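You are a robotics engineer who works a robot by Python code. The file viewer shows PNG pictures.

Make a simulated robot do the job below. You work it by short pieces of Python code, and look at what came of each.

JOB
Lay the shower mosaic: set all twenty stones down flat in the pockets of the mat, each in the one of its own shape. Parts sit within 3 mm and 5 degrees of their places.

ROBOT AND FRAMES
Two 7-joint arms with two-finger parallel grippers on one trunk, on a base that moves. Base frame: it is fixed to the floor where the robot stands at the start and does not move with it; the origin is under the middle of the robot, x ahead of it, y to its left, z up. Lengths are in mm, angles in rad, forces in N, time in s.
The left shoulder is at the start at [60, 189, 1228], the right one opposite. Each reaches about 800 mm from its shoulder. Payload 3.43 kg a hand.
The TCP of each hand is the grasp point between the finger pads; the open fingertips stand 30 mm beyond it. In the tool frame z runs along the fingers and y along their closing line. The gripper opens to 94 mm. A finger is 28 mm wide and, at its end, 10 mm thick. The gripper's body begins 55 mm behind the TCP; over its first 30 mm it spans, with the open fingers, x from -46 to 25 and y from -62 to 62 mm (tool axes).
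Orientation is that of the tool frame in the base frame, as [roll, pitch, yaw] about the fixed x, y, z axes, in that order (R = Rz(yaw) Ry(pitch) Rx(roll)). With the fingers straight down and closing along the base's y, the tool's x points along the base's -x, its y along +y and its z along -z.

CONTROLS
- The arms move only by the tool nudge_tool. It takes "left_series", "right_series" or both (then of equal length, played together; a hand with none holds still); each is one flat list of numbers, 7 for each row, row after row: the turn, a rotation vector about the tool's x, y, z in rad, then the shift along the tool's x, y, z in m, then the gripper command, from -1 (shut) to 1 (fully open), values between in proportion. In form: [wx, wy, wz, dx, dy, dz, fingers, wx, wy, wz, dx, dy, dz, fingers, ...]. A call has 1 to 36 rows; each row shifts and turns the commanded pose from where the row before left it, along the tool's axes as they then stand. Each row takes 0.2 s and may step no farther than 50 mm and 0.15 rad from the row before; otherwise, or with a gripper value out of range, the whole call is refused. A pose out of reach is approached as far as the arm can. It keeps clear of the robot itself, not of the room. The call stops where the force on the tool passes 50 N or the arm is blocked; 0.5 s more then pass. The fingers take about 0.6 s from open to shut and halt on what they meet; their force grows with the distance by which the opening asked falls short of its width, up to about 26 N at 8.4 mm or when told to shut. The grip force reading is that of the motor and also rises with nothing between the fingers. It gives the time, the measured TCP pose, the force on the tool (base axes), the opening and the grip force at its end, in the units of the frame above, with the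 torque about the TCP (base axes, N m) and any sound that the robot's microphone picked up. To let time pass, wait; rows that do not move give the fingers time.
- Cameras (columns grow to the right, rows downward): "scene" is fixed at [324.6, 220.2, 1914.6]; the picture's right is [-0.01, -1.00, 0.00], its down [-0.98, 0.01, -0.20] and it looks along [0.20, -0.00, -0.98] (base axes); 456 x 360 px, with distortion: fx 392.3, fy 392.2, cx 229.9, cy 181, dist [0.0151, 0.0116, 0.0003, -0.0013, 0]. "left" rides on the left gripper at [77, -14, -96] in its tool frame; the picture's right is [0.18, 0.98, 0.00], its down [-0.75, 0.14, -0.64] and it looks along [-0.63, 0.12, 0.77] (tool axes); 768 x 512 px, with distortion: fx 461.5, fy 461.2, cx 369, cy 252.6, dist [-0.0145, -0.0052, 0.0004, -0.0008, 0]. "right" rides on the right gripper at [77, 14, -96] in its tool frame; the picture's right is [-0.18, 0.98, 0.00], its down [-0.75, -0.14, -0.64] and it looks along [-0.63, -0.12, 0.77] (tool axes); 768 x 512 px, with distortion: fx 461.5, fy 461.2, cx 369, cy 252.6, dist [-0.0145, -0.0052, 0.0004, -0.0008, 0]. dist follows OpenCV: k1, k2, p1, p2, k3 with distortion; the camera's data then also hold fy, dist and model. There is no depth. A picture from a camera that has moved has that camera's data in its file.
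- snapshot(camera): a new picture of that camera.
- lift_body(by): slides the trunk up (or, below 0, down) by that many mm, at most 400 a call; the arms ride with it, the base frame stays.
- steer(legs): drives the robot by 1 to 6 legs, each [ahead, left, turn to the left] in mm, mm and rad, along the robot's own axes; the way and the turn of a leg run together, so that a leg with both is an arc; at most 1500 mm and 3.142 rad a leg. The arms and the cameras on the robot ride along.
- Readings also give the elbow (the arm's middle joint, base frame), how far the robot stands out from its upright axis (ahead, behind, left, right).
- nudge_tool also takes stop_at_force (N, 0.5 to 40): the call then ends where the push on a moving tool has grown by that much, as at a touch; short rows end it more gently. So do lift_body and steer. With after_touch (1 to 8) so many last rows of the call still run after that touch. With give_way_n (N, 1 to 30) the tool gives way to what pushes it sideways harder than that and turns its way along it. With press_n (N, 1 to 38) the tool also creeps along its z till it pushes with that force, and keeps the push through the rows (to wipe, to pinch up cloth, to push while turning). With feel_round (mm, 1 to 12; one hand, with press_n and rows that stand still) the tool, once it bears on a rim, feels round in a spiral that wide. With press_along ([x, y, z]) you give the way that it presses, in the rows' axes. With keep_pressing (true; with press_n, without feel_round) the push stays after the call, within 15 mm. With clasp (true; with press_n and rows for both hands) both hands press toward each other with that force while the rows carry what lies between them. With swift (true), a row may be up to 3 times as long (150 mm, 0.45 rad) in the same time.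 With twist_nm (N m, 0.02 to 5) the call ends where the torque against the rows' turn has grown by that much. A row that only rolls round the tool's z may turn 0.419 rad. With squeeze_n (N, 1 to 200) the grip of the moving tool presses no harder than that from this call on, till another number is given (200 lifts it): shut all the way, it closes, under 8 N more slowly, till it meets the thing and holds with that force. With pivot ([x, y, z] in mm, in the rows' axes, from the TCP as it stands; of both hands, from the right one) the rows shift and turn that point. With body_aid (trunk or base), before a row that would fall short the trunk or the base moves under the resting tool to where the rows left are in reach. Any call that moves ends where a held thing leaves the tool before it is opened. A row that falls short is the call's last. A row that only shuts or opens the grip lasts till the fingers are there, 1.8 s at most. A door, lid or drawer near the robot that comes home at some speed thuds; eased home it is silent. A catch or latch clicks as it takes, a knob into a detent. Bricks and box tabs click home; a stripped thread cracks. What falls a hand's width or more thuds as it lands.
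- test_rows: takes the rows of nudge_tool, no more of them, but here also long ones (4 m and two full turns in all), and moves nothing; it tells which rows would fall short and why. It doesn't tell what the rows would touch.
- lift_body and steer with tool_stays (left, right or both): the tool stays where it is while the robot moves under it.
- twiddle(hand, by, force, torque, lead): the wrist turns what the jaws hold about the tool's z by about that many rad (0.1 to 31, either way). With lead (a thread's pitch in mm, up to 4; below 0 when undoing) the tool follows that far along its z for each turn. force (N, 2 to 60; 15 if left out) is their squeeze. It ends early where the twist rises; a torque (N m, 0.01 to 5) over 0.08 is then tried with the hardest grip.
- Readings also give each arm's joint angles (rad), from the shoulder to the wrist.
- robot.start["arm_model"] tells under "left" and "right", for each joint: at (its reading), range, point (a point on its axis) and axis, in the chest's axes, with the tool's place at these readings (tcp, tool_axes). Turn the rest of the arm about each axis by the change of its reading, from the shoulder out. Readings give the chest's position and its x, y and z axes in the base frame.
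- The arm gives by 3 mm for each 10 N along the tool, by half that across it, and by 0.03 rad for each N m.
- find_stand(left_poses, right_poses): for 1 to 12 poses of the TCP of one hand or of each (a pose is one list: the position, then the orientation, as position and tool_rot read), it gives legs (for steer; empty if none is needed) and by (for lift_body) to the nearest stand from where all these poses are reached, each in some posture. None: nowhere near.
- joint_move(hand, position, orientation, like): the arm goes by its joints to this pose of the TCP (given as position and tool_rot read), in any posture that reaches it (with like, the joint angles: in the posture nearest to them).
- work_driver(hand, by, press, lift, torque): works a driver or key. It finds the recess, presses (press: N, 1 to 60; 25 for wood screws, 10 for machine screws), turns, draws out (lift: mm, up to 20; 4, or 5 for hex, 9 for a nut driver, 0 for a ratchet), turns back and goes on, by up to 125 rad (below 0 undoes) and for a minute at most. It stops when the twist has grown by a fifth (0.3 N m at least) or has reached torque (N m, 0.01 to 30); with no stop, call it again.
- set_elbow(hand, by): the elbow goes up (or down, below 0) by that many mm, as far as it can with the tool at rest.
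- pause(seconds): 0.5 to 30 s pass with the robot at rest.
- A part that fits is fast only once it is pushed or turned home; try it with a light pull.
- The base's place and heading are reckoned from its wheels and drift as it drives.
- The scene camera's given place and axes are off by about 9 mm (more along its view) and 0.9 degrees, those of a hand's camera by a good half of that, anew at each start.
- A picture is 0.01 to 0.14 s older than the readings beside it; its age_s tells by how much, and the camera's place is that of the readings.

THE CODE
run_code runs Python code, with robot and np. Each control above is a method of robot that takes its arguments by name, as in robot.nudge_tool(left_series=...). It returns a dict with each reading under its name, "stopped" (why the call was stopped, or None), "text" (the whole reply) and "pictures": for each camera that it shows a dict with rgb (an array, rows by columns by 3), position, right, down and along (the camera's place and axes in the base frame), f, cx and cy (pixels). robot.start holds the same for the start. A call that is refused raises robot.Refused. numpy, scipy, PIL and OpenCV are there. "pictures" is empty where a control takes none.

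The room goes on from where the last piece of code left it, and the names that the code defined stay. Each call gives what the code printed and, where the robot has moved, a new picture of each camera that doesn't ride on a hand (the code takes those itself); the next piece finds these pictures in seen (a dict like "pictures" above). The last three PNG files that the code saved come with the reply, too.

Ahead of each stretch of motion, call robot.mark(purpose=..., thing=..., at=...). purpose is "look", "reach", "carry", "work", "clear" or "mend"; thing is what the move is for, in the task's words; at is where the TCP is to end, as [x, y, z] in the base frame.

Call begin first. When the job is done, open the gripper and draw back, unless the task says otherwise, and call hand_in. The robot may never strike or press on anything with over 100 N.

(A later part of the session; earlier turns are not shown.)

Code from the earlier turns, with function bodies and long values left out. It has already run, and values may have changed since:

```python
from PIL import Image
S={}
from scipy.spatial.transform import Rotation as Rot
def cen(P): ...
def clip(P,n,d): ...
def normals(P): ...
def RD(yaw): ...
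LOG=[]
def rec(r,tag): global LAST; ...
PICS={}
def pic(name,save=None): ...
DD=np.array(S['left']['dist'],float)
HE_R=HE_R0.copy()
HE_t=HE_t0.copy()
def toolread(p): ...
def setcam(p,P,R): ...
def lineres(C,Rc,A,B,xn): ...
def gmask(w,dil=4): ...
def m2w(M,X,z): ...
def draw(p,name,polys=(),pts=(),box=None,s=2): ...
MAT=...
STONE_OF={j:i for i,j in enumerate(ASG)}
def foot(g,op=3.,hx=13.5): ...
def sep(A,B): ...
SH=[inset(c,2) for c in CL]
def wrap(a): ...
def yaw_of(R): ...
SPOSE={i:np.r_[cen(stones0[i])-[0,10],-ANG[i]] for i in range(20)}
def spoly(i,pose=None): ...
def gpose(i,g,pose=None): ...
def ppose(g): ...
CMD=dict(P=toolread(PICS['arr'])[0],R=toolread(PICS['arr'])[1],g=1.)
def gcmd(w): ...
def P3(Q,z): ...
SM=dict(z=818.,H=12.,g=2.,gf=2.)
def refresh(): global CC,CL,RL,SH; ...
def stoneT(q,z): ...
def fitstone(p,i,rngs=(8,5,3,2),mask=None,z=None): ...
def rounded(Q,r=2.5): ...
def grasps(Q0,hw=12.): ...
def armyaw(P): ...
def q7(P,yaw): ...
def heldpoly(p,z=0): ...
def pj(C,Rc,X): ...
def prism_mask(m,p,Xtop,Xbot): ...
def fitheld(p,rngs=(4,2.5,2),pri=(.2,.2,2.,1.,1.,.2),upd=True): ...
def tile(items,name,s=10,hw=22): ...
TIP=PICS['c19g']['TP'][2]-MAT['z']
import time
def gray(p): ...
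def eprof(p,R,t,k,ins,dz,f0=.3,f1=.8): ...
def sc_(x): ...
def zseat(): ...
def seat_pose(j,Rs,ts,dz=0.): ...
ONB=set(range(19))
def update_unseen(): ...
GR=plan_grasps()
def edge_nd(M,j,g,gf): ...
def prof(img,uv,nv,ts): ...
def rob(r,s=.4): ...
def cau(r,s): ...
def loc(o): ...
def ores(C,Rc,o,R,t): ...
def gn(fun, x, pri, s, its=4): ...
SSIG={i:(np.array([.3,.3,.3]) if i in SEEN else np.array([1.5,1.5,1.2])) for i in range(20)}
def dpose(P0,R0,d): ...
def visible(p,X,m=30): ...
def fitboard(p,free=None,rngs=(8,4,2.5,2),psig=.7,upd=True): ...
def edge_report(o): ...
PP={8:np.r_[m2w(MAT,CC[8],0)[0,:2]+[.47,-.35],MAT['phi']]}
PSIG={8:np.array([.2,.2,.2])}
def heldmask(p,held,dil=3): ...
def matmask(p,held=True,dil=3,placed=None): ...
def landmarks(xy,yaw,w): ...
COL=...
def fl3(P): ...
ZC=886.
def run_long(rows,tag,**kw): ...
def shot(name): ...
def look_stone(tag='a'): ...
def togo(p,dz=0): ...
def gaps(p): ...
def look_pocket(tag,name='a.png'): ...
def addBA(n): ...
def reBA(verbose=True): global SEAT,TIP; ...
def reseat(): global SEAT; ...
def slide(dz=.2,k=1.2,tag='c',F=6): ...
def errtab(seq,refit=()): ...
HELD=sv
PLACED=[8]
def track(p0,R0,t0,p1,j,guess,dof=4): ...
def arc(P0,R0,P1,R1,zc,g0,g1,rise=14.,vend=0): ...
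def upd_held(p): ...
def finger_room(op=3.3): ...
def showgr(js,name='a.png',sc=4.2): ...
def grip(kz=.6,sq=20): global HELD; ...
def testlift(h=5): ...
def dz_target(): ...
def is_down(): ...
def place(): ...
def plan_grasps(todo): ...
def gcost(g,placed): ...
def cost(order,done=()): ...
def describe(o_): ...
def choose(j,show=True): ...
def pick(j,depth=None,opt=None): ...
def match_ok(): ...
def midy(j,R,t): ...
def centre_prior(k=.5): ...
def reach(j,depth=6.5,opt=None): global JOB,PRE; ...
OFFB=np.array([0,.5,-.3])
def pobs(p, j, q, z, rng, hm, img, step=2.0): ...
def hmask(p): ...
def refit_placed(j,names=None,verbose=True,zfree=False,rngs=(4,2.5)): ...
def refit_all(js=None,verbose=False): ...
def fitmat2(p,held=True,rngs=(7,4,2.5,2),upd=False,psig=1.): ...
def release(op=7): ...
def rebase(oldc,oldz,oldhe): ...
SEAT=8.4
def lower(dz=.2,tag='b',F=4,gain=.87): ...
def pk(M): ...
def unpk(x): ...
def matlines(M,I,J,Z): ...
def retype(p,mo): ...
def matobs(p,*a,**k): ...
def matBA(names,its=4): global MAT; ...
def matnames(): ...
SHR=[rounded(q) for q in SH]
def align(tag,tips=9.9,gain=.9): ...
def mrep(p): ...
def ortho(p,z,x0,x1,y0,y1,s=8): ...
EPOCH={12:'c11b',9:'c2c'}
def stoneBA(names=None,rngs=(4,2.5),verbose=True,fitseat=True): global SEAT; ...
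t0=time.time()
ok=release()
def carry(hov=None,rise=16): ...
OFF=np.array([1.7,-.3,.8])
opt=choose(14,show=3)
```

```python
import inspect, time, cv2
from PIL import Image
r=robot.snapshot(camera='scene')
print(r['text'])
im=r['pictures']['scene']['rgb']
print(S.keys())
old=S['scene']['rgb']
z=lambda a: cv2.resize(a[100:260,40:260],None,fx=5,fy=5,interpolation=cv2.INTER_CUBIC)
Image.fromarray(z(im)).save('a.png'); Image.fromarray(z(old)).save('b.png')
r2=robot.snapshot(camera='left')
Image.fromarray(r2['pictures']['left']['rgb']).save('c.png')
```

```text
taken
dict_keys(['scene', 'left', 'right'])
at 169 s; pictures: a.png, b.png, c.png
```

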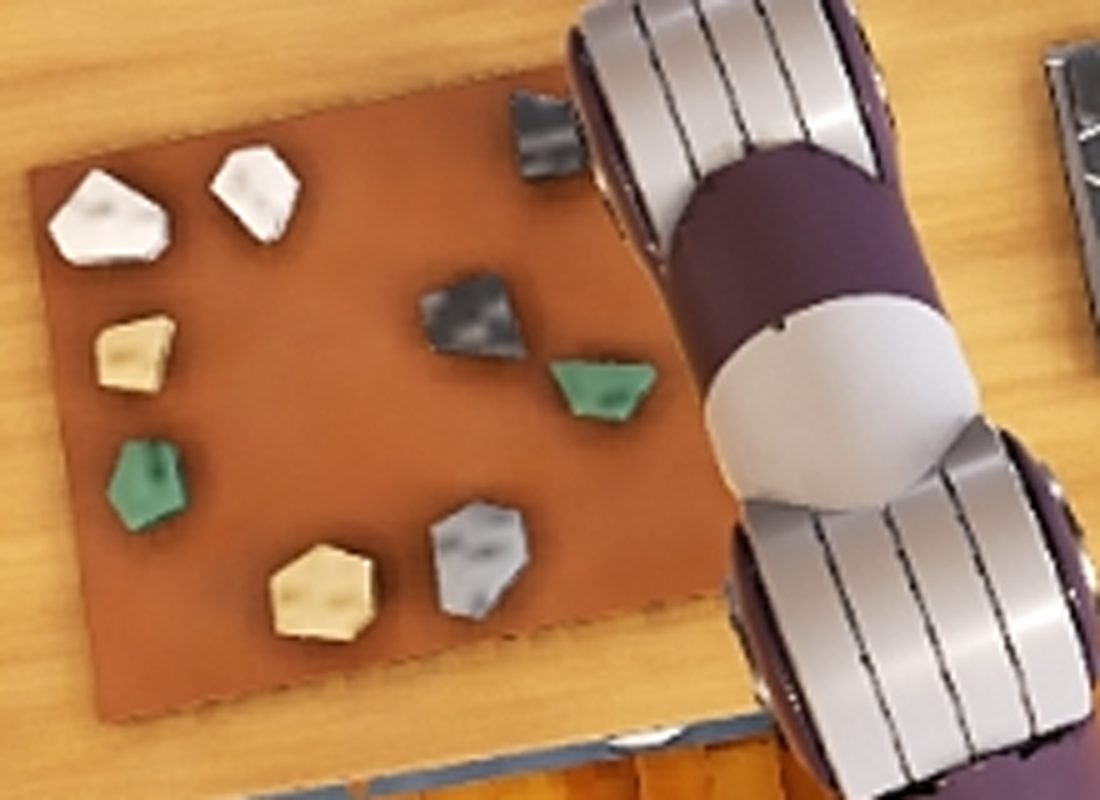

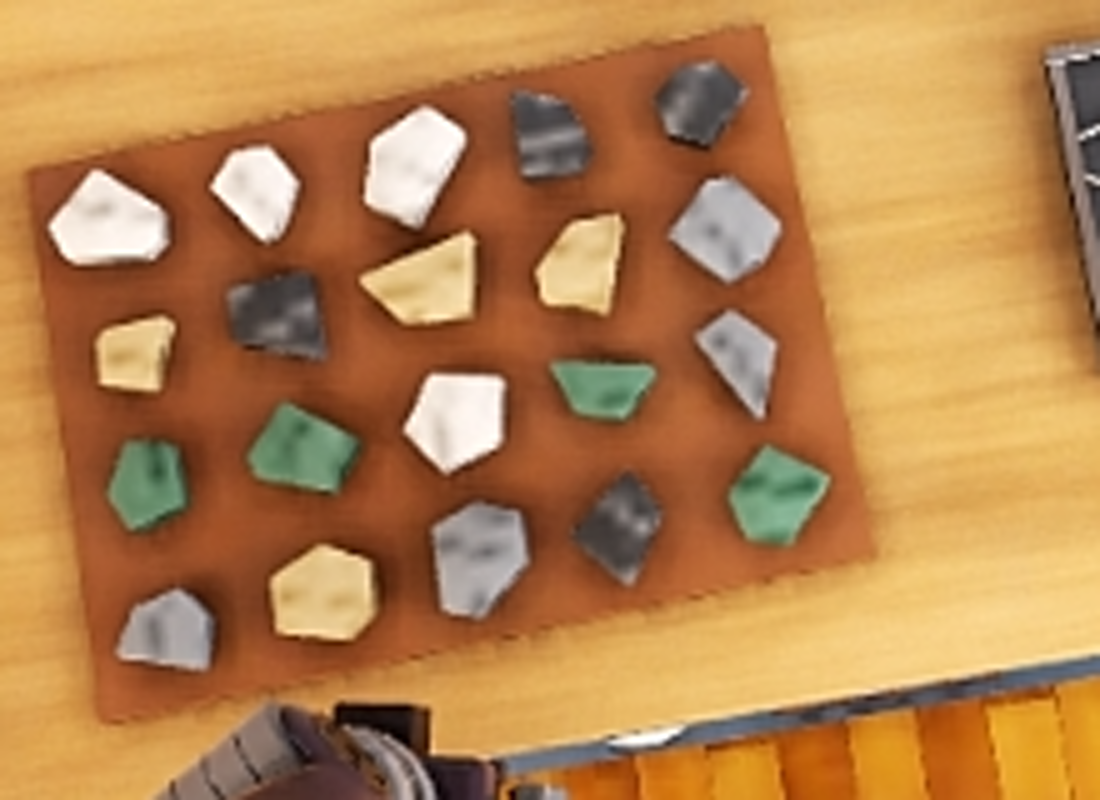

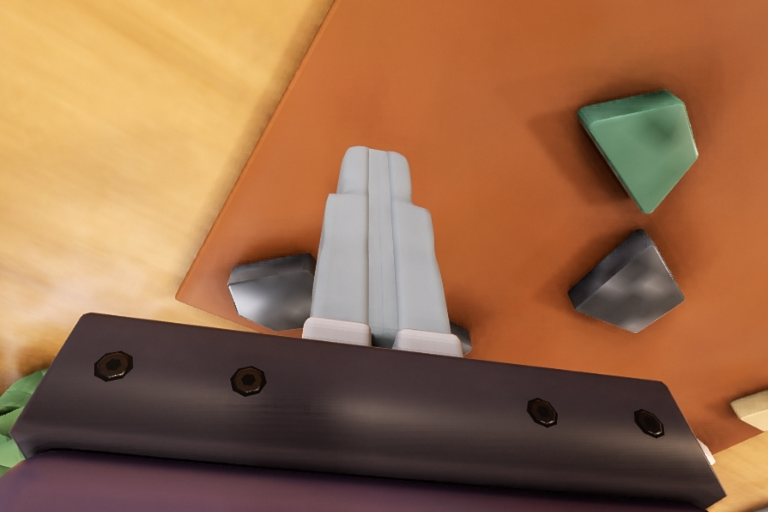

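```python
print(ONB, CMD, SPOSE[6], SSIG[6])
p=pic('drop6');P_,R_=toolread(p);print('read',P_,Rot.from_matrix(R_).as_euler('xyz'),LAST['left_position'])
p['prior']=(P_,R_);setcam(p,P_,R_)
old6=SPOSE[6].copy()
# rough: vertices in picture
for name,uv in [('v',[[641,229],[685,298],[636,332],[569,293]])]:
    pass
d,sd=fitboard(p,psig=1.,upd=False);print(d,sd,{k:(len(v['K']),round(float(np.median(np.abs(v['r']))),2),v['d']) for k,v in p['bo'].items()})
print(spoly(6))
```

```text
{0, 1, 3, 4, 5, 10, 13, 16, 17} {'P': array([681.21, -94.18, 861.32]), 'R': array([[-0.27, -0.96,  0.  ],
       [-0.96,  0.27,  0.  ],
       [ 0.  ,  0.  , -1.  ]]), 'g': -1.0} [609.74 577.86  -0.99] [0.22 0.31 0.26]
read [643.08 307.68 886.85] [ 3.13  0.   -2.54] [642.7, 307.5, 886.5]
[ 0.13 -0.52 -0.56 -0.01 -0.01  0.01] [0.34 0.57 0.61] {4: (43, 0.16, array([-0.52, -0.23,  0.41])), 13: (55, 0.22, array([ 0.01,  0.06, -0.04]))}
[[584.   550.84]
 [634.14 560.53]
 [635.32 562.21]
 [625.75 605.86]
 [594.39 601.82]]
at 169 s; pictures: none, as the robot has not moved
```

```python
def backp(p,uv,z):
    uv=np.array(uv,float);xn=cv2.undistortPoints(uv.reshape(-1,1,2),np.array([[461.5,0,369],[0,461.2,252.6],[0,0,1]]),np.array(DD)).reshape(-1,2)
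    d=np.c_[xn,np.ones(len(xn))]@p['Rc'];return p['C']+d*((z-p['C'][2])/d[:,2])[:,None]
V=backp(p,[[647,243],[685,298],[636,332],[577,310]],SM['z']);print(V)
q=old6.copy();q[:2]=V[:,:2].mean(0)+(old6[:2]-spoly(6)[[0,1,3,4]].mean(0))
best=None
for dth in np.radians([-12,-8,-4,0,4,8,12]):
    SPOSE[6]=q+[0,0,dth];qq,o,med=fitstone(p,6,rngs=(12,8,5,3,2))
    print(np.degrees(dth),qq,len(o['K']),med)
    if qq is not None and (best is None or med/len(o['K'])<best[0]): best=(med/len(o['K']),qq,o)
SPOSE[6]=best[1];ONB.add(6);SSIG[6]=np.array([1.5,1.5,1.5])
d,sd=fitboard(p,psig=1.,upd=False,free=6);print(d,sd,{k:(len(v['K']),round(float(np.median(np.abs(v['r']))),2),v['d']) for k,v in p['bo'].items()})
SPOSE[6]=p['bo'][6]['pose']
draw(p,'a.png',[(P3(spoly(k),SM['z']),(0,255,255)) for k in p['bo']],[(v['uv'],(255,255,0)) for v in p['bo'].values()],box=(500,60,768,360),s=4)
print(SPOSE[6],np.degrees(SPOSE[6][2]-old6[2]),'gap to S13',sep(spoly(6),spoly(13)))
print(SH[14]-CC[14])
gs=grasps(SH[14])
for g in gs:
    if abs(g['s'])<=8 and g['s']%2==0:
        blk=[k for k in range(20) if k!=14 and np.linalg.norm(CC[k]-CC[14])<100 and min(sep(F,SHR[k]) for F in foot(g,op=3.5,hx=14))<1]
        print(g['k'],g['s'],'xc %.1f mg %.1f inp %.1f span %.1f w %.1f'%(g['xc'],g['mg'],g['inp'],g['span'],g['w']),blk,[k for k in blk if k in PLACED])
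```

```text
[[588.33 437.66 819.54]
 [589.55 488.76 819.54]
 [619.85 497.04 819.54]
 [634.6  456.59 819.54]]
-12.000000000000002 [608.04 468.04  -0.85] 126 0.21212400611397825
-8.0 [608.04 468.05  -0.86] 127 0.21285130798859214
-4.0 [608.04 468.05  -0.86] 127 0.21311230827581068
0.0 [608.04 468.05  -0.86] 127 0.21605589118529248
4.0 [608.04 468.04  -0.85] 126 0.2070122092370691
8.0 [608.04 468.05  -0.85] 127 0.21457313768424222
12.000000000000002 [608.04 468.05  -0.86] 127 0.21465343255440486
[ 0.13 -0.54 -0.53 -0.01 -0.01  0.01] [0.34 0.5  0.5 ] {4: (43, 0.15, array([-0.49, -0.24,  0.4 ])), 6: (102, 0.33, array([0.01, 0.01, 0.01])), 13: (55, 0.23, array([ 0.01,  0.06, -0.04]))}
[608.05 468.05  -0.85] 7.571738231346342 gap to S13 12.480668876043296
[[  8.35 -36.37]
 [ 27.91  10.8 ]
 [ 27.16  12.72]
 [-14.53  28.8 ]
 [-28.45   0.41]]
0 -8.0 xc -4.5 mg 8.5 inp 8.5 span 12.3 w 48.0 [9, 18, 19] [9, 18, 19]
0 -6.0 xc -4.5 mg 10.5 inp 10.5 span 12.3 w 48.0 [9, 18, 19] [9, 18, 19]
0 -4.0 xc -4.5 mg 11.5 inp 11.5 span 12.3 w 48.0 [9, 18, 19] [9, 18, 19]
0 -2.0 xc -4.5 mg 9.5 inp 9.5 span 12.3 w 48.0 [9, 18, 19] [9, 18, 19]
0 0.0 xc -4.5 mg 7.5 inp 7.5 span 12.3 w 48.0 [9, 18, 19] [9, 18, 19]
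0 2.0 xc -4.2 mg 5.8 inp 5.8 span 11.6 w 48.0 [9, 18] [9, 18]
0 4.0 xc -2.4 mg 5.6 inp 5.6 span 11.2 w 47.9 [9, 18] [9, 18]
0 6.0 xc -0.4 mg 5.6 inp 5.6 span 11.2 w 47.8 [9, 18] [9, 18]
0 8.0 xc 1.6 mg 5.6 inp 5.6 span 11.2 w 47.7 [9, 18] [9, 18]
2 -8.0 xc -18.4 mg 1.6 inp 1.6 span 2.7 w 51.6 [13, 19] [19]
2 -6.0 xc -17.2 mg 0.8 inp 0.8 span 1.6 w 51.3 [13, 19] [19]
2 -4.0 xc -15.2 mg 0.8 inp 0.8 span 1.6 w 50.4 [13, 19] [19]
2 -2.0 xc -13.2 mg 0.8 inp 0.8 span 1.6 w 49.5 [13, 19] [19]
2 0.0 xc -11.2 mg 0.8 inp 0.8 span 1.6 w 48.6 [13, 19] [19]
2 2.0 xc -9.2 mg 0.8 inp 0.8 span 1.6 w 47.7 [13, 19] [19]
2 4.0 xc -7.2 mg 0.8 inp 0.8 span 1.6 w 46.9 [13, 19] [19]
2 6.0 xc -5.2 mg 0.8 inp 0.8 span 1.6 w 46.0 [13, 19] [19]
2 8.0 xc -3.2 mg 0.8 inp 0.8 span 1.6 w 45.1 [13, 19] [19]
3 -8.0 xc -1.6 mg 5.6 inp 5.6 span 11.2 w 47.7 [9, 18] [9, 18]
3 -6.0 xc 0.4 mg 5.6 inp 5.6 span 11.2 w 47.8 [9, 18] [9, 18]
3 -4.0 xc 2.4 mg 5.6 inp 5.6 span 11.2 w 47.9 [9, 18] [9, 18]
3 -2.0 xc 4.4 mg 5.6 inp 5.6 span 11.2 w 48.0 [9, 18] [9, 18]
3 0.0 xc 6.4 mg 4.7 inp 5.6 span 11.2 w 48.2 [9, 18] [9, 18]
3 2.0 xc 8.4 mg 2.7 inp 5.6 span 11.2 w 48.3 [9, 18, 19] [9, 18, 19]
3 4.0 xc 10.4 mg 0.7 inp 5.6 span 11.2 w 48.4 [9, 18, 19] [9, 18, 19]
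3 6.0 xc 12.4 mg -1.3 inp 5.6 span 11.2 w 48.5 [9, 18, 19] [9, 18, 19]
3 8.0 xc 14.4 mg -3.3 inp 5.6 span 11.2 w 48.7 [9, 18, 19] [9, 18, 19]
4 -8.0 xc 3.2 mg 0.8 inp 0.8 span 1.6 w 45.3 [13, 19] [19]
4 -6.0 xc 5.2 mg 0.8 inp 0.8 span 1.6 w 46.1 [8, 13, 19] [8, 19]
4 -4.0 xc 7.2 mg 0.8 inp 0.8 span 1.6 w 47.0 [8, 13, 19] [8, 19]
4 -2.0 xc 9.0 mg 1.0 inp 1.0 span 1.9 w 47.8 [8, 13, 19] [8, 19]
4 0.0 xc 10.0 mg 2.0 inp 2.0 span 3.8 w 47.8 [8, 13, 19] [8, 19]
4 2.0 xc 10.0 mg 4.0 inp 4.0 span 3.8 w 47.8 [8, 13, 19] [8, 19]
4 4.0 xc 10.0 mg 6.0 inp 6.0 span 3.8 w 47.8 [8, 9, 13, 19] [8, 9, 19]
4 6.0 xc 10.0 mg 8.0 inp 8.0 span 3.8 w 47.8 [8, 9, 13, 19] [8, 9, 19]
4 8.0 xc 10.0 mg 10.0 inp 10.0 span 3.8 w 47.8 [8, 9, 13, 19] [8, 9, 19]
at 169 s; pictures: a.png
```

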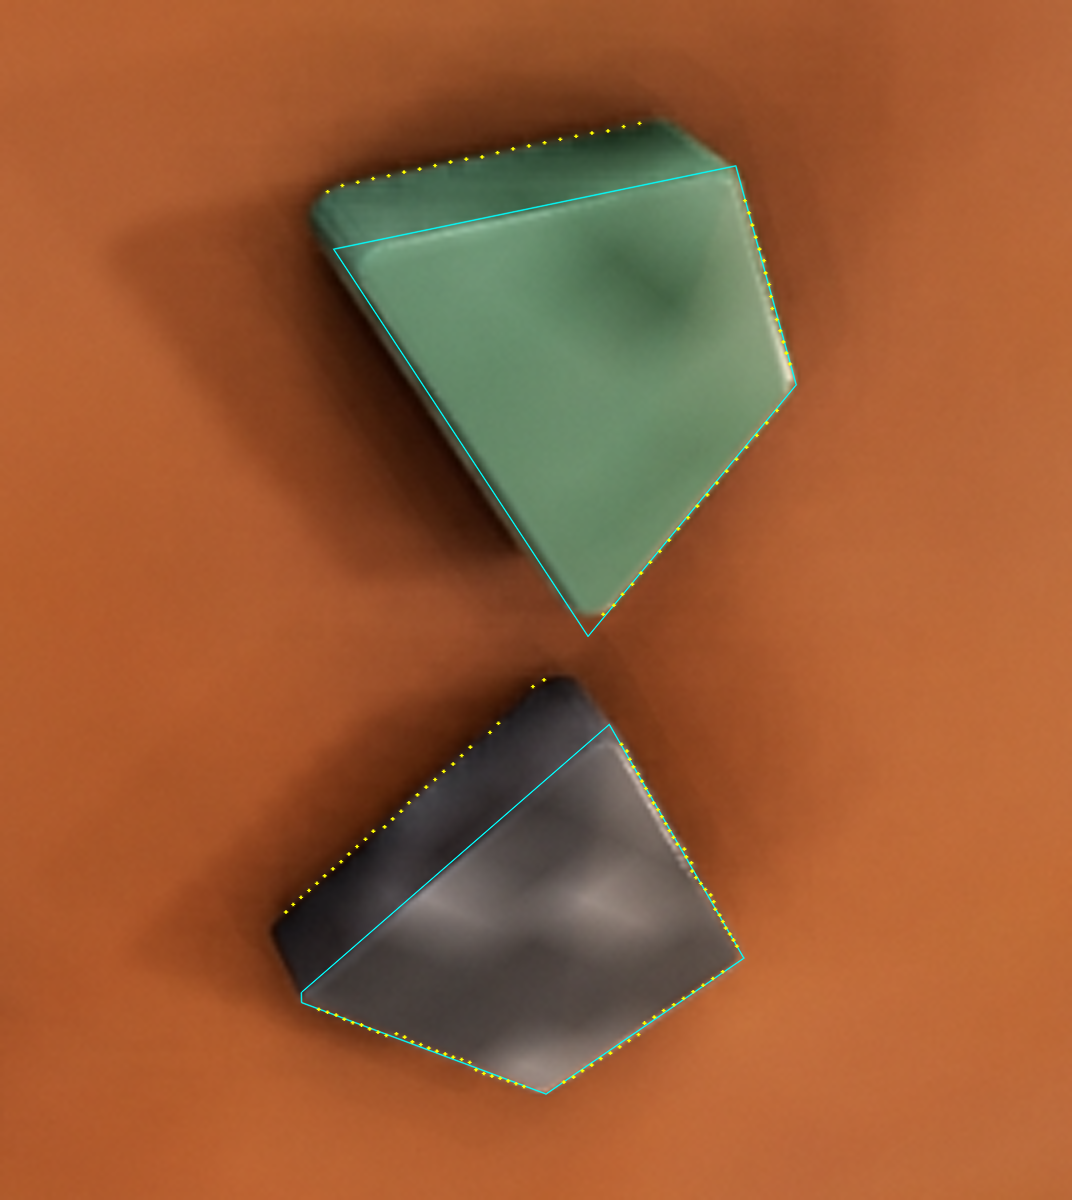

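```python
for l in LOG:
    if l['tag'].startswith(('grip','carry','lift','rel','align','set')): print(l['tag'],l['time_s'],'w',l['left_gripper_width'],'gf',l['left_finger_force'],'F',l['left_contact_force'],'z',l['left_position'][2])
print([k for k in PICS])
ims=[]
for k in ['s6a','s6g']:
    ims.append(cv2.resize(PICS[k]['rgb'][60:330,200:560],None,fx=3,fy=3,interpolation=cv2.INTER_CUBIC))
Image.fromarray(np.vstack(ims)).save('a.png')
```

```text
grip19 10.3 w 56.2 gf 10.0 F [-0.2, 0.1, -0.4] z 839.0
carry19 13.6 w 56.2 gf 9.2 F [1.1, -1.1, -1.2] z 899.0
set19 16.9 w 56.1 gf 12.8 F [-0.6, 0.3, 1.1] z 849.5
set19b 19.0 w 56.1 gf 12.6 F [-0.2, -0.3, -1.3] z 848.4
set19c 20.0 w 55.8 gf 13.0 F [-0.7, 0.7, 0.9] z 849.1
rel19 21.5 w 63.1 gf 0.1 F [-0.3, 0.4, 1.2] z 849.5
grip9 26.3 w 52.4 gf 10.3 F [-0.4, 0.7, 0.5] z 846.4
carry9 32.2 w 52.4 gf 10.5 F [-0.9, -0.6, -1.6] z 862.4
set9 33.6 w 52.4 gf 9.9 F [-1.1, 0.0, -0.2] z 854.8
rel9 35.7 w 58.8 gf 0.0 F [0.1, 0.4, -0.3] z 850.6
grip14 41.0 w 34.8 gf 10.5 F [-0.1, -0.7, 0.4] z 843.7
carry14 47.7 w 34.8 gf 10.0 F [0.0, 0.2, -0.2] z 859.0
set14 49.0 w 34.8 gf 10.0 F [0.2, 0.3, -0.2] z 850.4
rel14 49.7 w 41.0 gf 0.1 F [-0.1, 0.2, -0.1] z 850.0
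grip7 57.3 w 62.7 gf 10.1 F [0.3, -0.5, 0.5] z 845.0
carry7 62.0 w 62.7 gf 9.7 F [-0.3, -0.1, -1.6] z 860.5
set7 63.6 w 62.7 gf 10.0 F [-0.7, -1.2, 0.7] z 851.2
rel7 64.1 w 68.9 gf 0.2 F [0.7, 0.0, 0.4] z 850.3
grip15 71.6 w 46.4 gf 10.1 F [-0.3, 0.0, -0.3] z 843.5
carry15 73.5 w 18.5 gf 0.1 F [-0.5, 0.0, -0.5] z 885.5
grip18 79.0 w 48.1 gf 25.8 F [0.5, 0.7, -0.6] z 842.5
lift18 79.7 w 48.1 gf 25.9 F [1.1, 0.6, -0.6] z 846.1
carry18 83.8 w 48.1 gf 25.8 F [0.0, 0.4, -1.9] z 859.1
set18 84.9 w 48.1 gf 25.5 F [-0.2, 0.2, -0.9] z 848.1
rel18 85.5 w 55.1 gf 0.0 F [-0.3, 0.1, 0.0] z 847.9
grip11 91.3 w 51.1 gf 25.7 F [0.7, 0.5, 0.7] z 842.4
carry11 96.5 w 51.1 gf 25.8 F [1.7, 0.1, 0.8] z 858.2
set11 97.8 w 51.1 gf 26.3 F [-0.2, 0.2, 0.8] z 848.8
rel11 98.4 w 58.2 gf 0.5 F [-1.7, 0.2, 0.5] z 848.5
grip8 105.7 w 42.4 gf 26.1 F [0.5, -0.1, 0.2] z 843.1
carry8 110.4 w 42.4 gf 26.0 F [0.5, -0.2, -1.2] z 857.0
set8 111.7 w 42.4 gf 26.0 F [-1.4, -1.8, 2.9] z 848.4
rel8 112.7 w 49.5 gf 0.0 F [0.3, -0.3, -0.4] z 848.4
grip15 119.6 w 46.4 gf 25.7 F [0.7, 0.3, 0.3] z 841.9
lift15 120.5 w 46.4 gf 26.6 F [0.6, 0.3, -0.8] z 847.7
carry15 126.9 w 46.4 gf 26.2 F [-0.6, 0.4, -0.6] z 859.3
set15 128.3 w 46.4 gf 25.8 F [-0.6, -0.4, 0.1] z 850.1
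rel15 129.1 w 53.1 gf 0.1 F [0.2, 0.0, -0.5] z 849.0
grip12 135.7 w 51.7 gf 26.4 F [0.0, -0.5, -0.5] z 842.3
carry12 142.2 w 51.7 gf 26.1 F [-0.8, 0.5, -0.1] z 857.5
set12 143.4 w 51.7 gf 26.2 F [-0.8, -0.1, 1.0] z 849.5
rel12 144.0 w 58.3 gf 0.0 F [-1.9, -0.5, 3.9] z 849.4
grip2 150.6 w 44.6 gf 26.1 F [0.4, 0.6, 1.1] z 845.3
carry2 155.9 w 44.6 gf 26.2 F [0.9, 0.3, -0.4] z 859.6
align2 157.3 w 44.6 gf 25.8 F [-0.6, 0.1, -0.6] z 860.0
align2 158.1 w 44.6 gf 25.6 F [-0.5, 0.6, 0.6] z 857.0
rel2 159.0 w 51.6 gf 0.0 F [0.2, 0.0, 1.0] z 857.4
grip6 165.8 w 47.6 gf 26.4 F [0.9, 0.3, 0.0] z 844.5
carry6 168.5 w 0.1 gf 15.7 F [-0.1, 0.6, -0.1] z 886.5
['start', 'arr', 's19a', 's19b', 's19c', 'c19a', 'c19b', 'c19c', 'c19d', 'c19e', 'c19f', 'c19g', 's9a', 's9g', 'c9a', 'c9b', 'c9c', 'r9', 's14a', 's14g', 'c14a', 'c14b', 'r14', 's7a', 's7g', 'c7a', 'c7b', 'r7', 's15a', 's15g', 'c15a', 's18a', 's18g', 's18l', 'c18a', 'c18b', 'r18', 's11a', 's11g', 'c11a', 'c11b', 'r11', 's8a', 's8g', 'c8a', 'c8b', 'r8', 's15l', 'c15b', 'r15', 's12a', 's12g', 'c12a', 'c12b', 'r12', 's2a', 's2g', 'c2a', 'c2b', 'c2c', 'r2', 's6a', 's6g', 'drop6']
at 169 s; pictures: a.png
```

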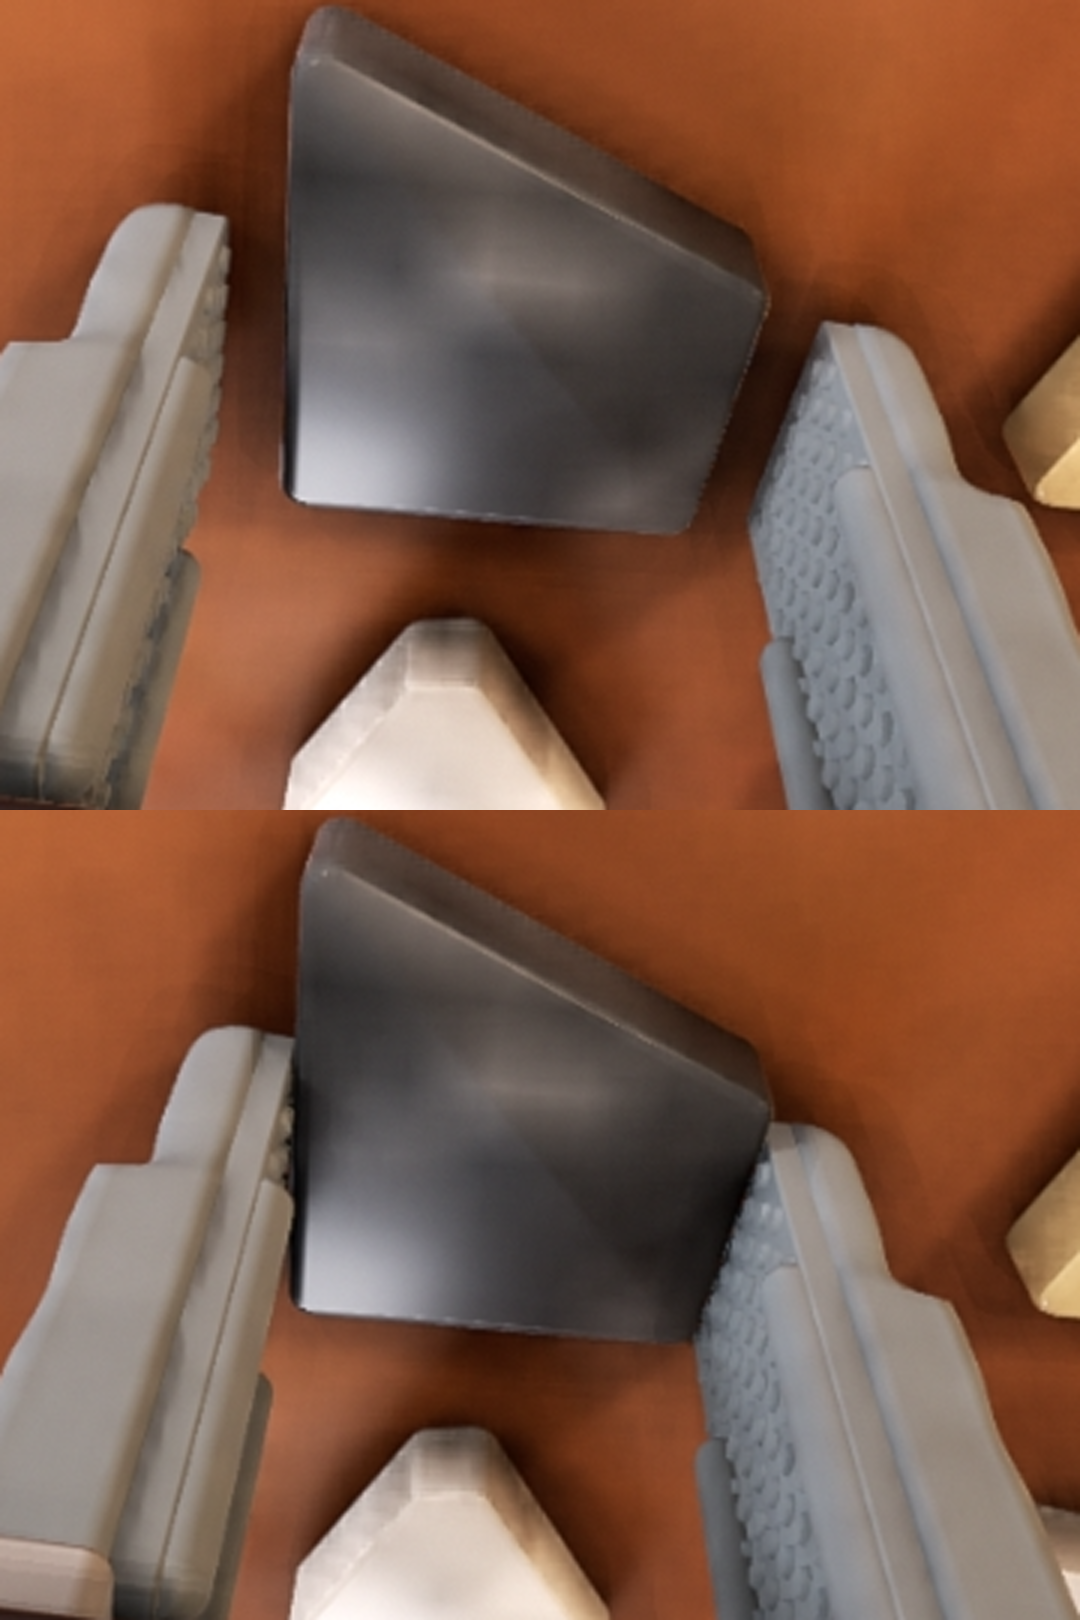

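```python
def grasps2(Q0,hw=12.5):
    out=[];c0=cen(Q0);Q=rounded(Q0);N=normals(Q)
    for k in range(len(Q)):
        n=N[k];t=np.array([-n[1],n[0]]);L=(Q-c0)@np.c_[t,n];ea,eb=sorted([L[k,0],L[(k+1)%len(Q),0]])
        if eb-ea<12: continue
        k0=int(np.argmax(normals(Q0)@n))
        for s in np.arange(-16,16.1,1):
            a,b=max(ea,s-hw),min(eb,s+hw)
            if b-a<10: continue
            Z=clip(clip(L,np.array([1.,0]),s+hw+1.5),np.array([-1.,0]),-(s-hw-1.5));ym=Z[:,1].min()
            xs=[Z[np.argmin(Z[:,1]+e*Z[:,0]),0] for e in(-.015,0,.015)]
            mg=min(min(x-a,b-x) for x in xs);inp=min(hw-abs(x-s) for x in xs);xc=xs[1]
            out.append(dict(k=k0,s=s,mg=mg,inp=inp,span=0,w=L[k,1]-ym,n=n,t=t,ctr=c0+t*s+n*(L[k,1]+ym)/2,xc=xc,xs=xs))
    return out
def plan_grasps(todo):
    for j in todo:
        gs=grasps2(SH[j]);keep={}
        for g in gs:
            b=min(g['mg'],g['inp']+1,10)+.05*min(g['mg'],g['inp'])-.02*abs(g['s'])
            g['sf']=b-.15*max(0,abs(g['xc'])-4);g['sb']=b-.3*max(0,abs(g['xc'])-3)-.5;g['score']=g['sf']
        best=max(g['sf'] for g in gs)
        for g in gs:
            if g['sf']<min(5.,best-.7): continue
            g['blk']=frozenset(k for k in range(20) if k!=j and np.linalg.norm(CC[k]-CC[j])<100 and min(sep(F,SHR[k]) for F in foot(g,op=3.5,hx=14))<1)
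            for nm in('sf','sb'):
                key=(g['k'],g['blk'],nm)
                if key not in keep or keep[key][nm]<g[nm]: keep[key]=g
        GR[j]=list({id(g):g for g in keep.values()}.values())
TODO=[j for j in range(20) if j not in PLACED];t0=time.time();plan_grasps(TODO);print(time.time()-t0)
for j in TODO:
    print('P',j,'S',STONE_OF[j])
    for g in GR[j]: print('   k',g['k'],'s',g['s'],'xc %.1f mg %.1f inp %.1f w %.1f sf %.1f sb %.1f'%(g['xc'],g['mg'],g['inp'],g['w'],g['sf'],g['sb']),sorted(g['blk']),'BLK' if g['blk']&set(PLACED) else '')
im=np.full((900,1200,3),255,np.uint8)
T=lambda X:np.c_[600-X[:,1]*3.2,450-X[:,0]*3.2].round().astype(np.int32)
for j in range(20):
    cv2.fillPoly(im,[T(SH[j])],(150,150,150) if j in PLACED else (230,230,180));cv2.putText(im,str(j),tuple(map(int,T(CC[j][None])[0])),0,.8,(0,0,0),2)
Image.fromarray(im).save('a.png')
```

```text
3.2146999835968018
P 1 S 10
   k 0 s -2.0 xc 2.9 mg 7.6 inp 7.6 w 50.5 sf 7.9 sb 7.4 [2, 5, 6] 
   k 0 s 1.0 xc 2.9 mg 9.9 inp 10.6 w 50.5 sf 10.3 sb 9.8 [5, 6] 
   k 0 s 5.0 xc 2.9 mg 9.9 inp 10.4 w 50.5 sf 10.2 sb 9.7 [0, 5, 6] BLK
   k 1 s 0.0 xc 4.4 mg 6.5 inp 8.1 w 42.7 sf 6.8 sb 5.9 [0, 2, 6] BLK
   k 1 s 1.0 xc 4.4 mg 6.5 inp 9.1 w 42.7 sf 6.7 sb 5.9 [0, 2, 5, 6] BLK
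   k 3 s 1.0 xc 1.8 mg 11.1 inp 11.7 w 47.9 sf 10.5 sb 10.0 [0, 6] BLK
   k 3 s 4.0 xc 1.8 mg 10.3 inp 10.3 w 47.9 sf 10.4 sb 9.9 [0, 2, 6] BLK
   k 3 s 9.0 xc 1.8 mg 5.3 inp 5.3 w 47.9 sf 5.4 sb 4.9 [0, 2, 6, 7] BLK
   k 4 s -7.0 xc -0.4 mg 5.9 inp 5.9 w 39.6 sf 6.0 sb 5.5 [0, 2, 5, 6] BLK
   k 4 s 0.0 xc -0.4 mg 12.1 inp 12.1 w 39.6 sf 10.6 sb 10.1 [0, 2, 5] BLK
P 2 S 5
   k 0 s 2.0 xc 3.2 mg 11.3 inp 11.3 w 36.1 sf 10.5 sb 10.0 [6, 7] 
   k 0 s 3.0 xc 3.2 mg 11.9 inp 11.9 w 36.1 sf 10.5 sb 10.0 [1, 6, 7] 
   k 1 s -7.0 xc -7.2 mg 12.3 inp 12.3 w 39.5 sf 10.0 sb 8.7 [1, 3] BLK
P 5 S 17
   k 2 s -2.0 xc -2.2 mg 12.3 inp 12.3 w 53.1 sf 10.6 sb 10.1 [0, 1, 10] BLK
   k 2 s 4.0 xc -2.2 mg 6.3 inp 6.3 w 53.1 sf 6.5 sb 6.0 [0, 1, 10, 11] BLK
P 6 S 1
   k 1 s -11.0 xc -5.5 mg 7.0 inp 7.0 w 43.6 sf 6.9 sb 5.9 [1, 2, 7, 12] BLK
   k 1 s -5.0 xc -5.5 mg 12.0 inp 12.0 w 43.6 sf 10.3 sb 9.3 [1, 7, 12] BLK
   k 1 s 0.0 xc -5.5 mg 7.0 inp 7.0 w 43.6 sf 7.1 sb 6.1 [1, 5, 7, 12] BLK
   k 3 s -2.0 xc 0.9 mg 8.3 inp 9.6 w 54.0 sf 8.6 sb 8.1 [1, 2, 5, 7, 11] 
   k 3 s 0.0 xc 0.9 mg 8.3 inp 11.6 w 54.0 sf 8.7 sb 8.2 [1, 2, 5, 7, 11, 12] BLK
   k 3 s 1.0 xc 0.9 mg 8.3 inp 12.4 w 54.0 sf 8.6 sb 8.1 [1, 2, 7, 11, 12] BLK
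   k 3 s 4.0 xc 0.9 mg 8.3 inp 9.4 w 54.0 sf 8.6 sb 8.1 [2, 7, 11, 12] BLK
P 7 S 4
   k 0 s 0.0 xc 1.1 mg 10.9 inp 11.4 w 52.8 sf 10.5 sb 10.0 [3, 6, 8, 12] BLK
   k 0 s 1.0 xc 1.1 mg 10.9 inp 12.4 w 52.8 sf 10.5 sb 10.0 [3, 6, 12] BLK
   k 0 s 3.0 xc 1.1 mg 10.6 inp 10.6 w 52.8 sf 10.5 sb 10.0 [2, 3, 6, 12] BLK
   k 1 s 0.0 xc 3.3 mg 8.8 inp 9.2 w 50.7 sf 9.2 sb 8.7 [2, 3, 12, 13] BLK
   k 1 s 1.0 xc 3.3 mg 8.8 inp 10.2 w 50.7 sf 9.2 sb 8.6 [2, 12, 13] BLK
   k 1 s 3.0 xc 3.3 mg 8.8 inp 12.2 w 50.7 sf 9.2 sb 8.6 [2, 6, 12, 13] BLK
   k 2 s -9.0 xc -11.9 mg 6.9 inp 9.6 w 42.2 sf 5.8 sb 3.8 [2, 3, 6, 8] BLK
   k 2 s -7.0 xc -11.9 mg 6.9 inp 7.6 w 42.2 sf 5.9 sb 3.9 [3, 6, 8] BLK
   k 3 s -5.0 xc -1.4 mg 7.7 inp 7.7 w 52.1 sf 8.0 sb 7.5 [2, 3, 6, 12] BLK
   k 3 s -4.0 xc -1.4 mg 7.9 inp 8.7 w 52.1 sf 8.2 sb 7.7 [2, 3, 12] BLK
   k 3 s 0.0 xc -1.4 mg 7.9 inp 11.1 w 52.1 sf 8.3 sb 7.8 [2, 3, 12, 13] BLK
   k 4 s -4.0 xc -1.1 mg 9.0 inp 9.6 w 49.9 sf 9.4 sb 8.9 [2, 6, 12, 13] BLK
   k 4 s -3.0 xc -1.1 mg 9.0 inp 10.6 w 49.9 sf 9.4 sb 8.9 [2, 6, 13] 
   k 4 s 0.0 xc -1.1 mg 9.0 inp 11.4 w 49.9 sf 9.5 sb 9.0 [2, 6, 8, 13] BLK
P 10 S 13
   k 0 s -12.0 xc -12.1 mg 12.4 inp 12.4 w 31.7 sf 9.2 sb 7.2 [5, 11] 
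P 11 S 16
   k 2 s -3.0 xc 1.7 mg 7.8 inp 7.8 w 52.6 sf 8.1 sb 7.6 [6, 10, 12, 15] BLK
   k 2 s 2.0 xc 1.7 mg 12.2 inp 12.2 w 52.6 sf 10.6 sb 10.1 [6, 12, 15] BLK
   k 2 s 8.0 xc 1.7 mg 6.2 inp 6.2 w 52.6 sf 6.4 sb 5.9 [6, 12, 15, 16] BLK
   k 4 s -11.0 xc -4.9 mg 6.4 inp 6.4 w 50.3 sf 6.3 sb 5.4 [10, 12, 15, 16] BLK
   k 4 s -5.0 xc -4.9 mg 12.4 inp 12.4 w 50.3 sf 10.4 sb 9.5 [10, 12, 15] BLK
P 13 S 0
   k 0 s -12.0 xc -9.2 mg 9.7 inp 9.7 w 56.8 sf 9.2 sb 7.6 [8, 9, 14, 17, 18] BLK
   k 0 s -11.0 xc -9.2 mg 10.4 inp 10.7 w 56.8 sf 9.5 sb 7.9 [8, 14, 17, 18] BLK
   k 0 s -7.0 xc -9.2 mg 10.3 inp 10.3 w 56.8 sf 9.6 sb 8.0 [8, 17, 18] BLK
   k 0 s -6.0 xc -9.2 mg 9.3 inp 9.3 w 56.8 sf 8.9 sb 7.3 [8, 12, 17, 18] BLK
   k 2 s -11.0 xc -6.4 mg 7.9 inp 7.9 w 52.3 sf 7.8 sb 6.6 [7, 8, 9, 12, 14] BLK
   k 2 s -6.0 xc -6.4 mg 12.1 inp 12.1 w 52.3 sf 10.1 sb 9.0 [8, 9, 12, 14] BLK
   k 5 s 7.0 xc 7.3 mg 12.2 inp 12.2 w 51.8 sf 10.0 sb 8.7 [7, 12, 14] BLK
   k 5 s 13.0 xc 7.3 mg 6.8 inp 6.8 w 51.8 sf 6.3 sb 5.1 [7, 8, 12, 14] BLK
P 14 S 6
   k 0 s -9.0 xc -9.5 mg 12.0 inp 12.0 w 48.0 sf 9.6 sb 8.0 [9, 18, 19] BLK
   k 4 s 10.0 xc 10.8 mg 11.7 inp 11.7 w 47.8 sf 9.4 sb 7.6 [8, 9, 13, 19] BLK
P 16 S 3
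   k 0 s 10.0 xc 9.8 mg 12.3 inp 12.3 w 42.3 sf 9.5 sb 7.9 [11, 12] BLK
   k 0 s 14.0 xc 9.8 mg 8.3 inp 8.3 w 42.3 sf 7.5 sb 5.9 [11, 12, 17] BLK
   k 4 s 5.0 xc 7.2 mg 10.3 inp 10.3 w 50.2 sf 9.9 sb 8.7 [11, 15, 17] BLK
   k 4 s 7.0 xc 7.2 mg 12.3 inp 12.3 w 50.2 sf 10.0 sb 8.7 [15, 17] BLK
at 169 s; pictures: a.png
```

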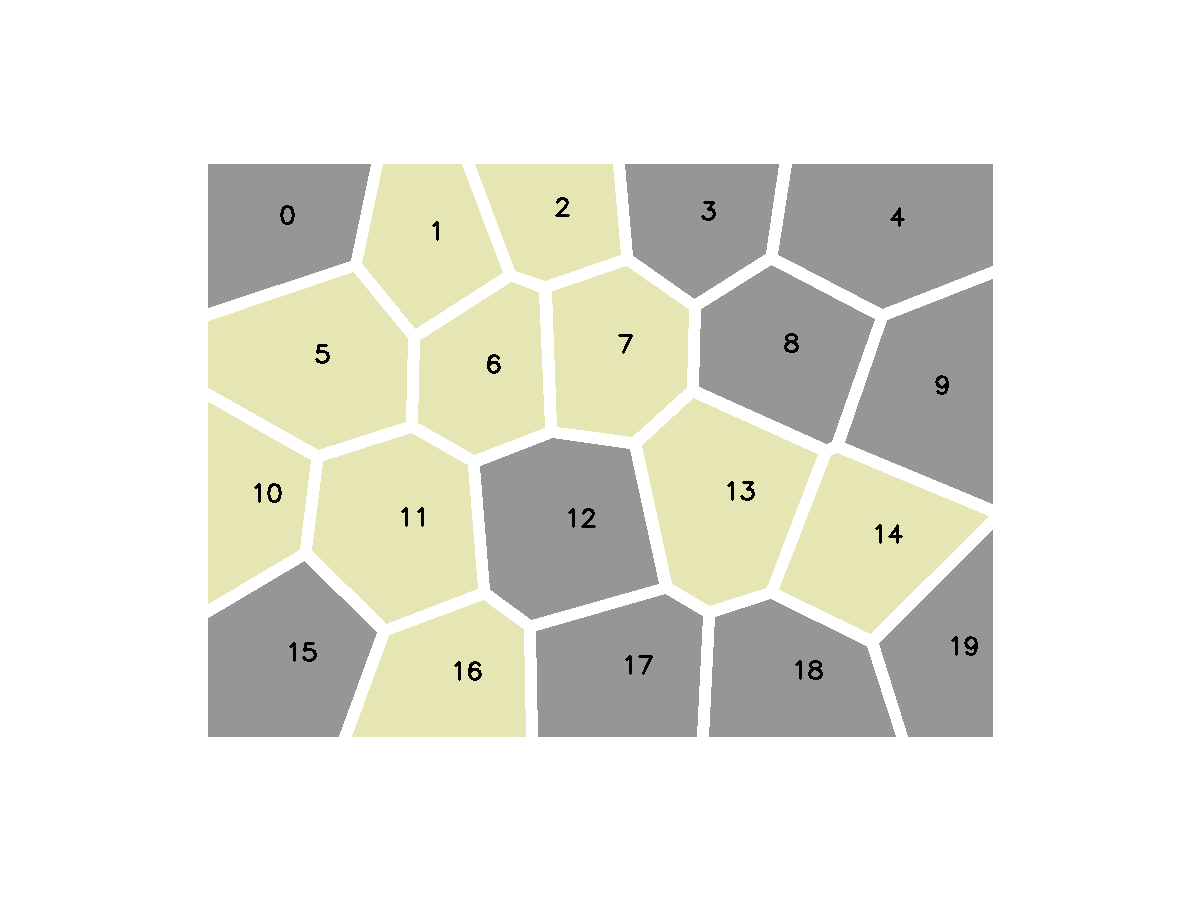

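```python
CMD.update(P=np.array([642.9,307.5,886.6]),R=R_.copy(),g=-1.)
SSIG[6]=np.array([.8,.8,.8])
opt=choose(14,show=4)
c,g,fl,blk,*_=opt;i=6;depth=8.
xy,ya=gpose(i,g);P1=np.r_[xy,SM['z']+TIP-depth]-OFFB
rows=arc(CMD['P'],CMD['R'],P1,RD(ya+fl),ZC,-1.,gcmd(g['w']+14),rise=0,vend=2)[2:]
for P,R,gg in rows: print(P,round(yaw_of(R),2),round(gg,2))
```

```text
P14 S6 c=6.58 k=0 s=-9.0 xc=-9.5 mg=12 w=48.0 blk=True clr=15 q7=-0.45,1.98 turn=0.28,1.02 lm=24
  P14 S6 c=6.77 k=4 s=10.0 xc=10.8 mg=12 w=47.8 blk=True clr=22 q7=-2.37,-0.01 turn=2.25,1.02 lm=60
[641.06 314.14 886.27] 0.59 -0.95
[635.54 334.07 886.07] 0.56 -0.78
[626.35 367.29 886.  ] 0.5 -0.51
[615.31 407.15 886.  ] 0.43 -0.18
[606.12 440.36 882.51] 0.37 0.1
[600.6  460.29 872.03] 0.33 0.26
[598.76 466.93 858.07] 0.32 0.32
[598.76 466.93 847.6 ] 0.32 0.32
[598.76 466.93 844.1 ] 0.32 0.32
at 169 s; pictures: none, as the robot has not moved
```

```python
def preview(j,g,fl,placed=None):
    placed=PLACED if placed is None else placed
    b,yb=ppose(g);p=dict(w=g['w']);setcam(p,np.r_[b,860.],RD(yb+fl));im=np.full((400,768,3),(220,180,100),np.uint8)
    U=lambda X:pj(p['C'],p['Rc'],X).round().astype(np.int32)
    for k in range(20):
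        X=m2w(MAT,SH[k],MAT['z'])
        if ((X-p['C'])@p['Rc'][2]).min()>30: cv2.fillPoly(im,[U(X)],(60,60,60));cv2.polylines(im,[U(X)],True,(255,255,255),2)
    for k in sorted(placed,key=lambda k:-np.linalg.norm(m2w(MAT,CC[k],0)[0,:2]-p['C'][:2]))+[j]:
        z=zseat()+(9 if k==j else 0);X=m2w(MAT,SH[k],z);Y=m2w(MAT,SH[k],z-12)
        if ((X-p['C'])@p['Rc'][2]).min()>30:
            cv2.fillConvexPoly(im,cv2.convexHull(U(np.vstack([X,Y]))),(110,110,140));cv2.fillPoly(im,[U(X)],(200,80,80) if k==j else (170,170,200));cv2.putText(im,str(k),tuple(map(int,U(X.mean(0))[0])),0,.6,(0,0,0),2)
    im[gmask(g['w'],0)[:400]>0]=(90,60,90);return im
def options(j):
    i=STONE_OF[j];out=[];q0=q7(CMD['P'],yaw_of(CMD['R']))
    for g in GR[j]:
        a,ya=gpose(i,g);b,yb=ppose(g)
        for fl in(0,np.pi):
            qa,qb=q7(a,ya+fl),q7(b,yb+fl);t1=abs(qa-q0+wrap(armyaw(a)-armyaw(CMD['P'])));t2=abs(qb-qa+wrap(armyaw(b)-armyaw(a)))
            out.append((g,fl,qa,qb,t1,t2,landmarks(b,yb+fl,g['w'])))
    return out
O=options(14)
for g,fl,qa,qb,t1,t2,lm in O: print(g['k'],fl,qa,qb,t1,t2,lm)
Image.fromarray(np.vstack([np.hstack([preview(14,o[0],o[1]) for o in O[a:a+2]]) for a in (0,2)])).save('a.png')
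```

```text
0 0 2.6937080467322465 -1.1591665042760306 2.8591263196989867 5.26143166796129 12
0 3.141592653589793 -0.4478846068575466 1.9824261493137625 0.28246633389080644 1.0217536392182966 24
4 0 0.7680165659124158 3.13338052509293 0.8962686818764309 1.0217536392182975 64
4 3.141592653589793 -2.3735760876773773 -0.008212128496863258 2.245323971713362 1.0217536392182975 60
at 169 s; pictures: a.png
```

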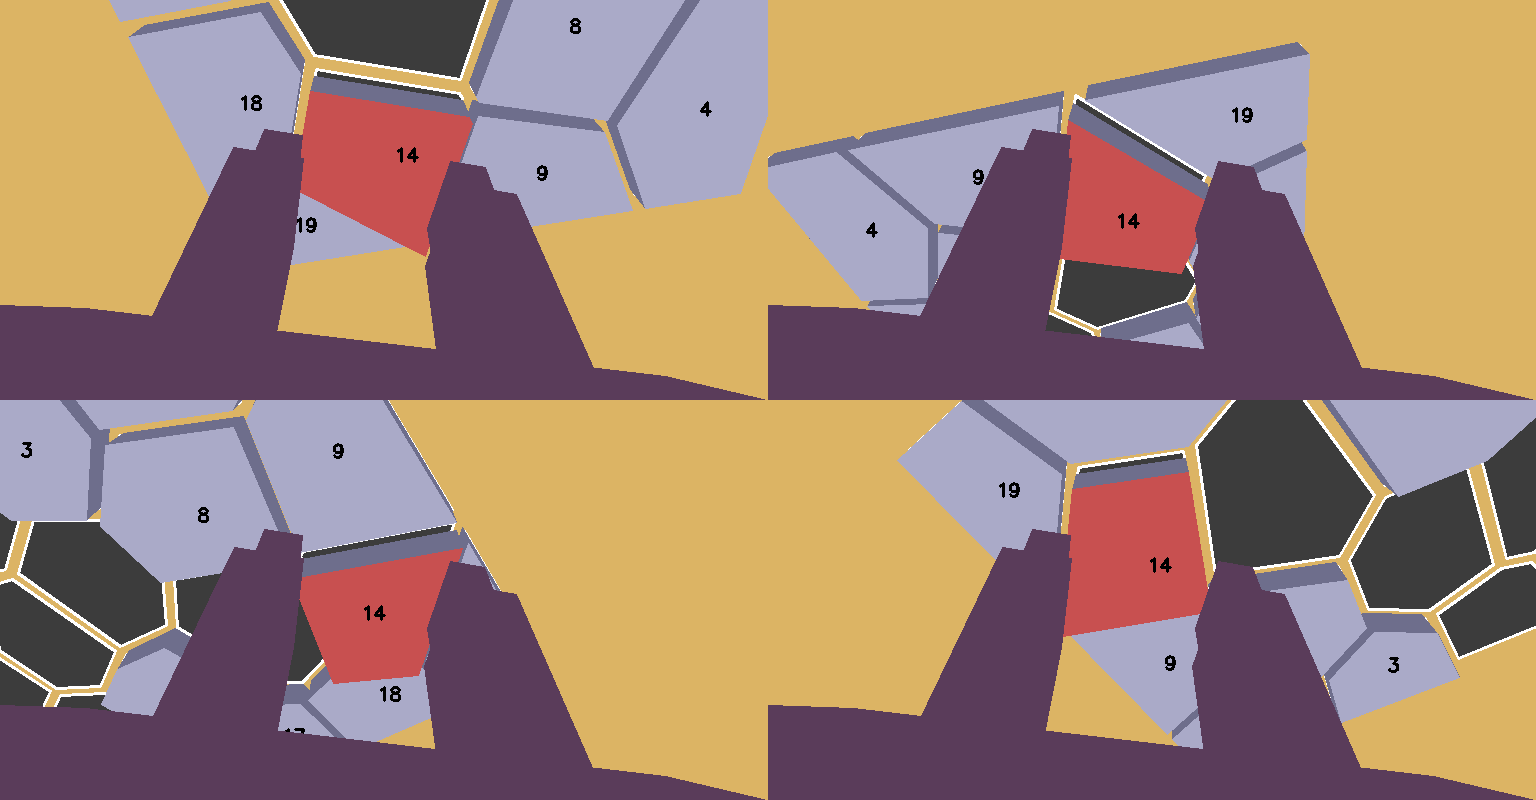

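```python
JOB=dict(i=6,j=14,g=g,fl=fl,blk=blk,d=depth) if False else None
c,g,fl,blk,*_=opt
JOB=dict(i=6,j=14,g=g,fl=fl,blk=blk,d=depth);PRE=np.zeros(3)
print(g['k'],g['s'],fl)
robot.mark(purpose='mend',thing='black stone that slipped onto the board',at=fl3(P1))
run_long(rows,'reach6');p=look_stone('c');print(match_ok())
```

```text
0 -9.0 3.141592653589793
reach6 t 170.8 stop None P [599.2, 465.8, 843.0] rot [3.139, -0.003, -2.823] F [-0.6, -0.2, 0.6] w 64.8 gf 0.0
    ["left joints allow a turn about the tool's z of: [2.443, -3.316]"]
  tool-cmd [ 0.75 -1.   -1.06] sd [0.28 0.34 0.31] stone moved [-0.15  0.04 -0.16] edges {'1': (-0.4, 22), '3': (-0.0, 26), '4': (-0.1, 9), '5f': (-0.0, 26)}
  grasp err (tool) [ 0.36  1.79 -0.75] yaw -0.2 {5: (43, 0.9), 6: (83, 0.3), 13: (33, 0.5)}
True
at 171 s; pictures: scene, a.png
```

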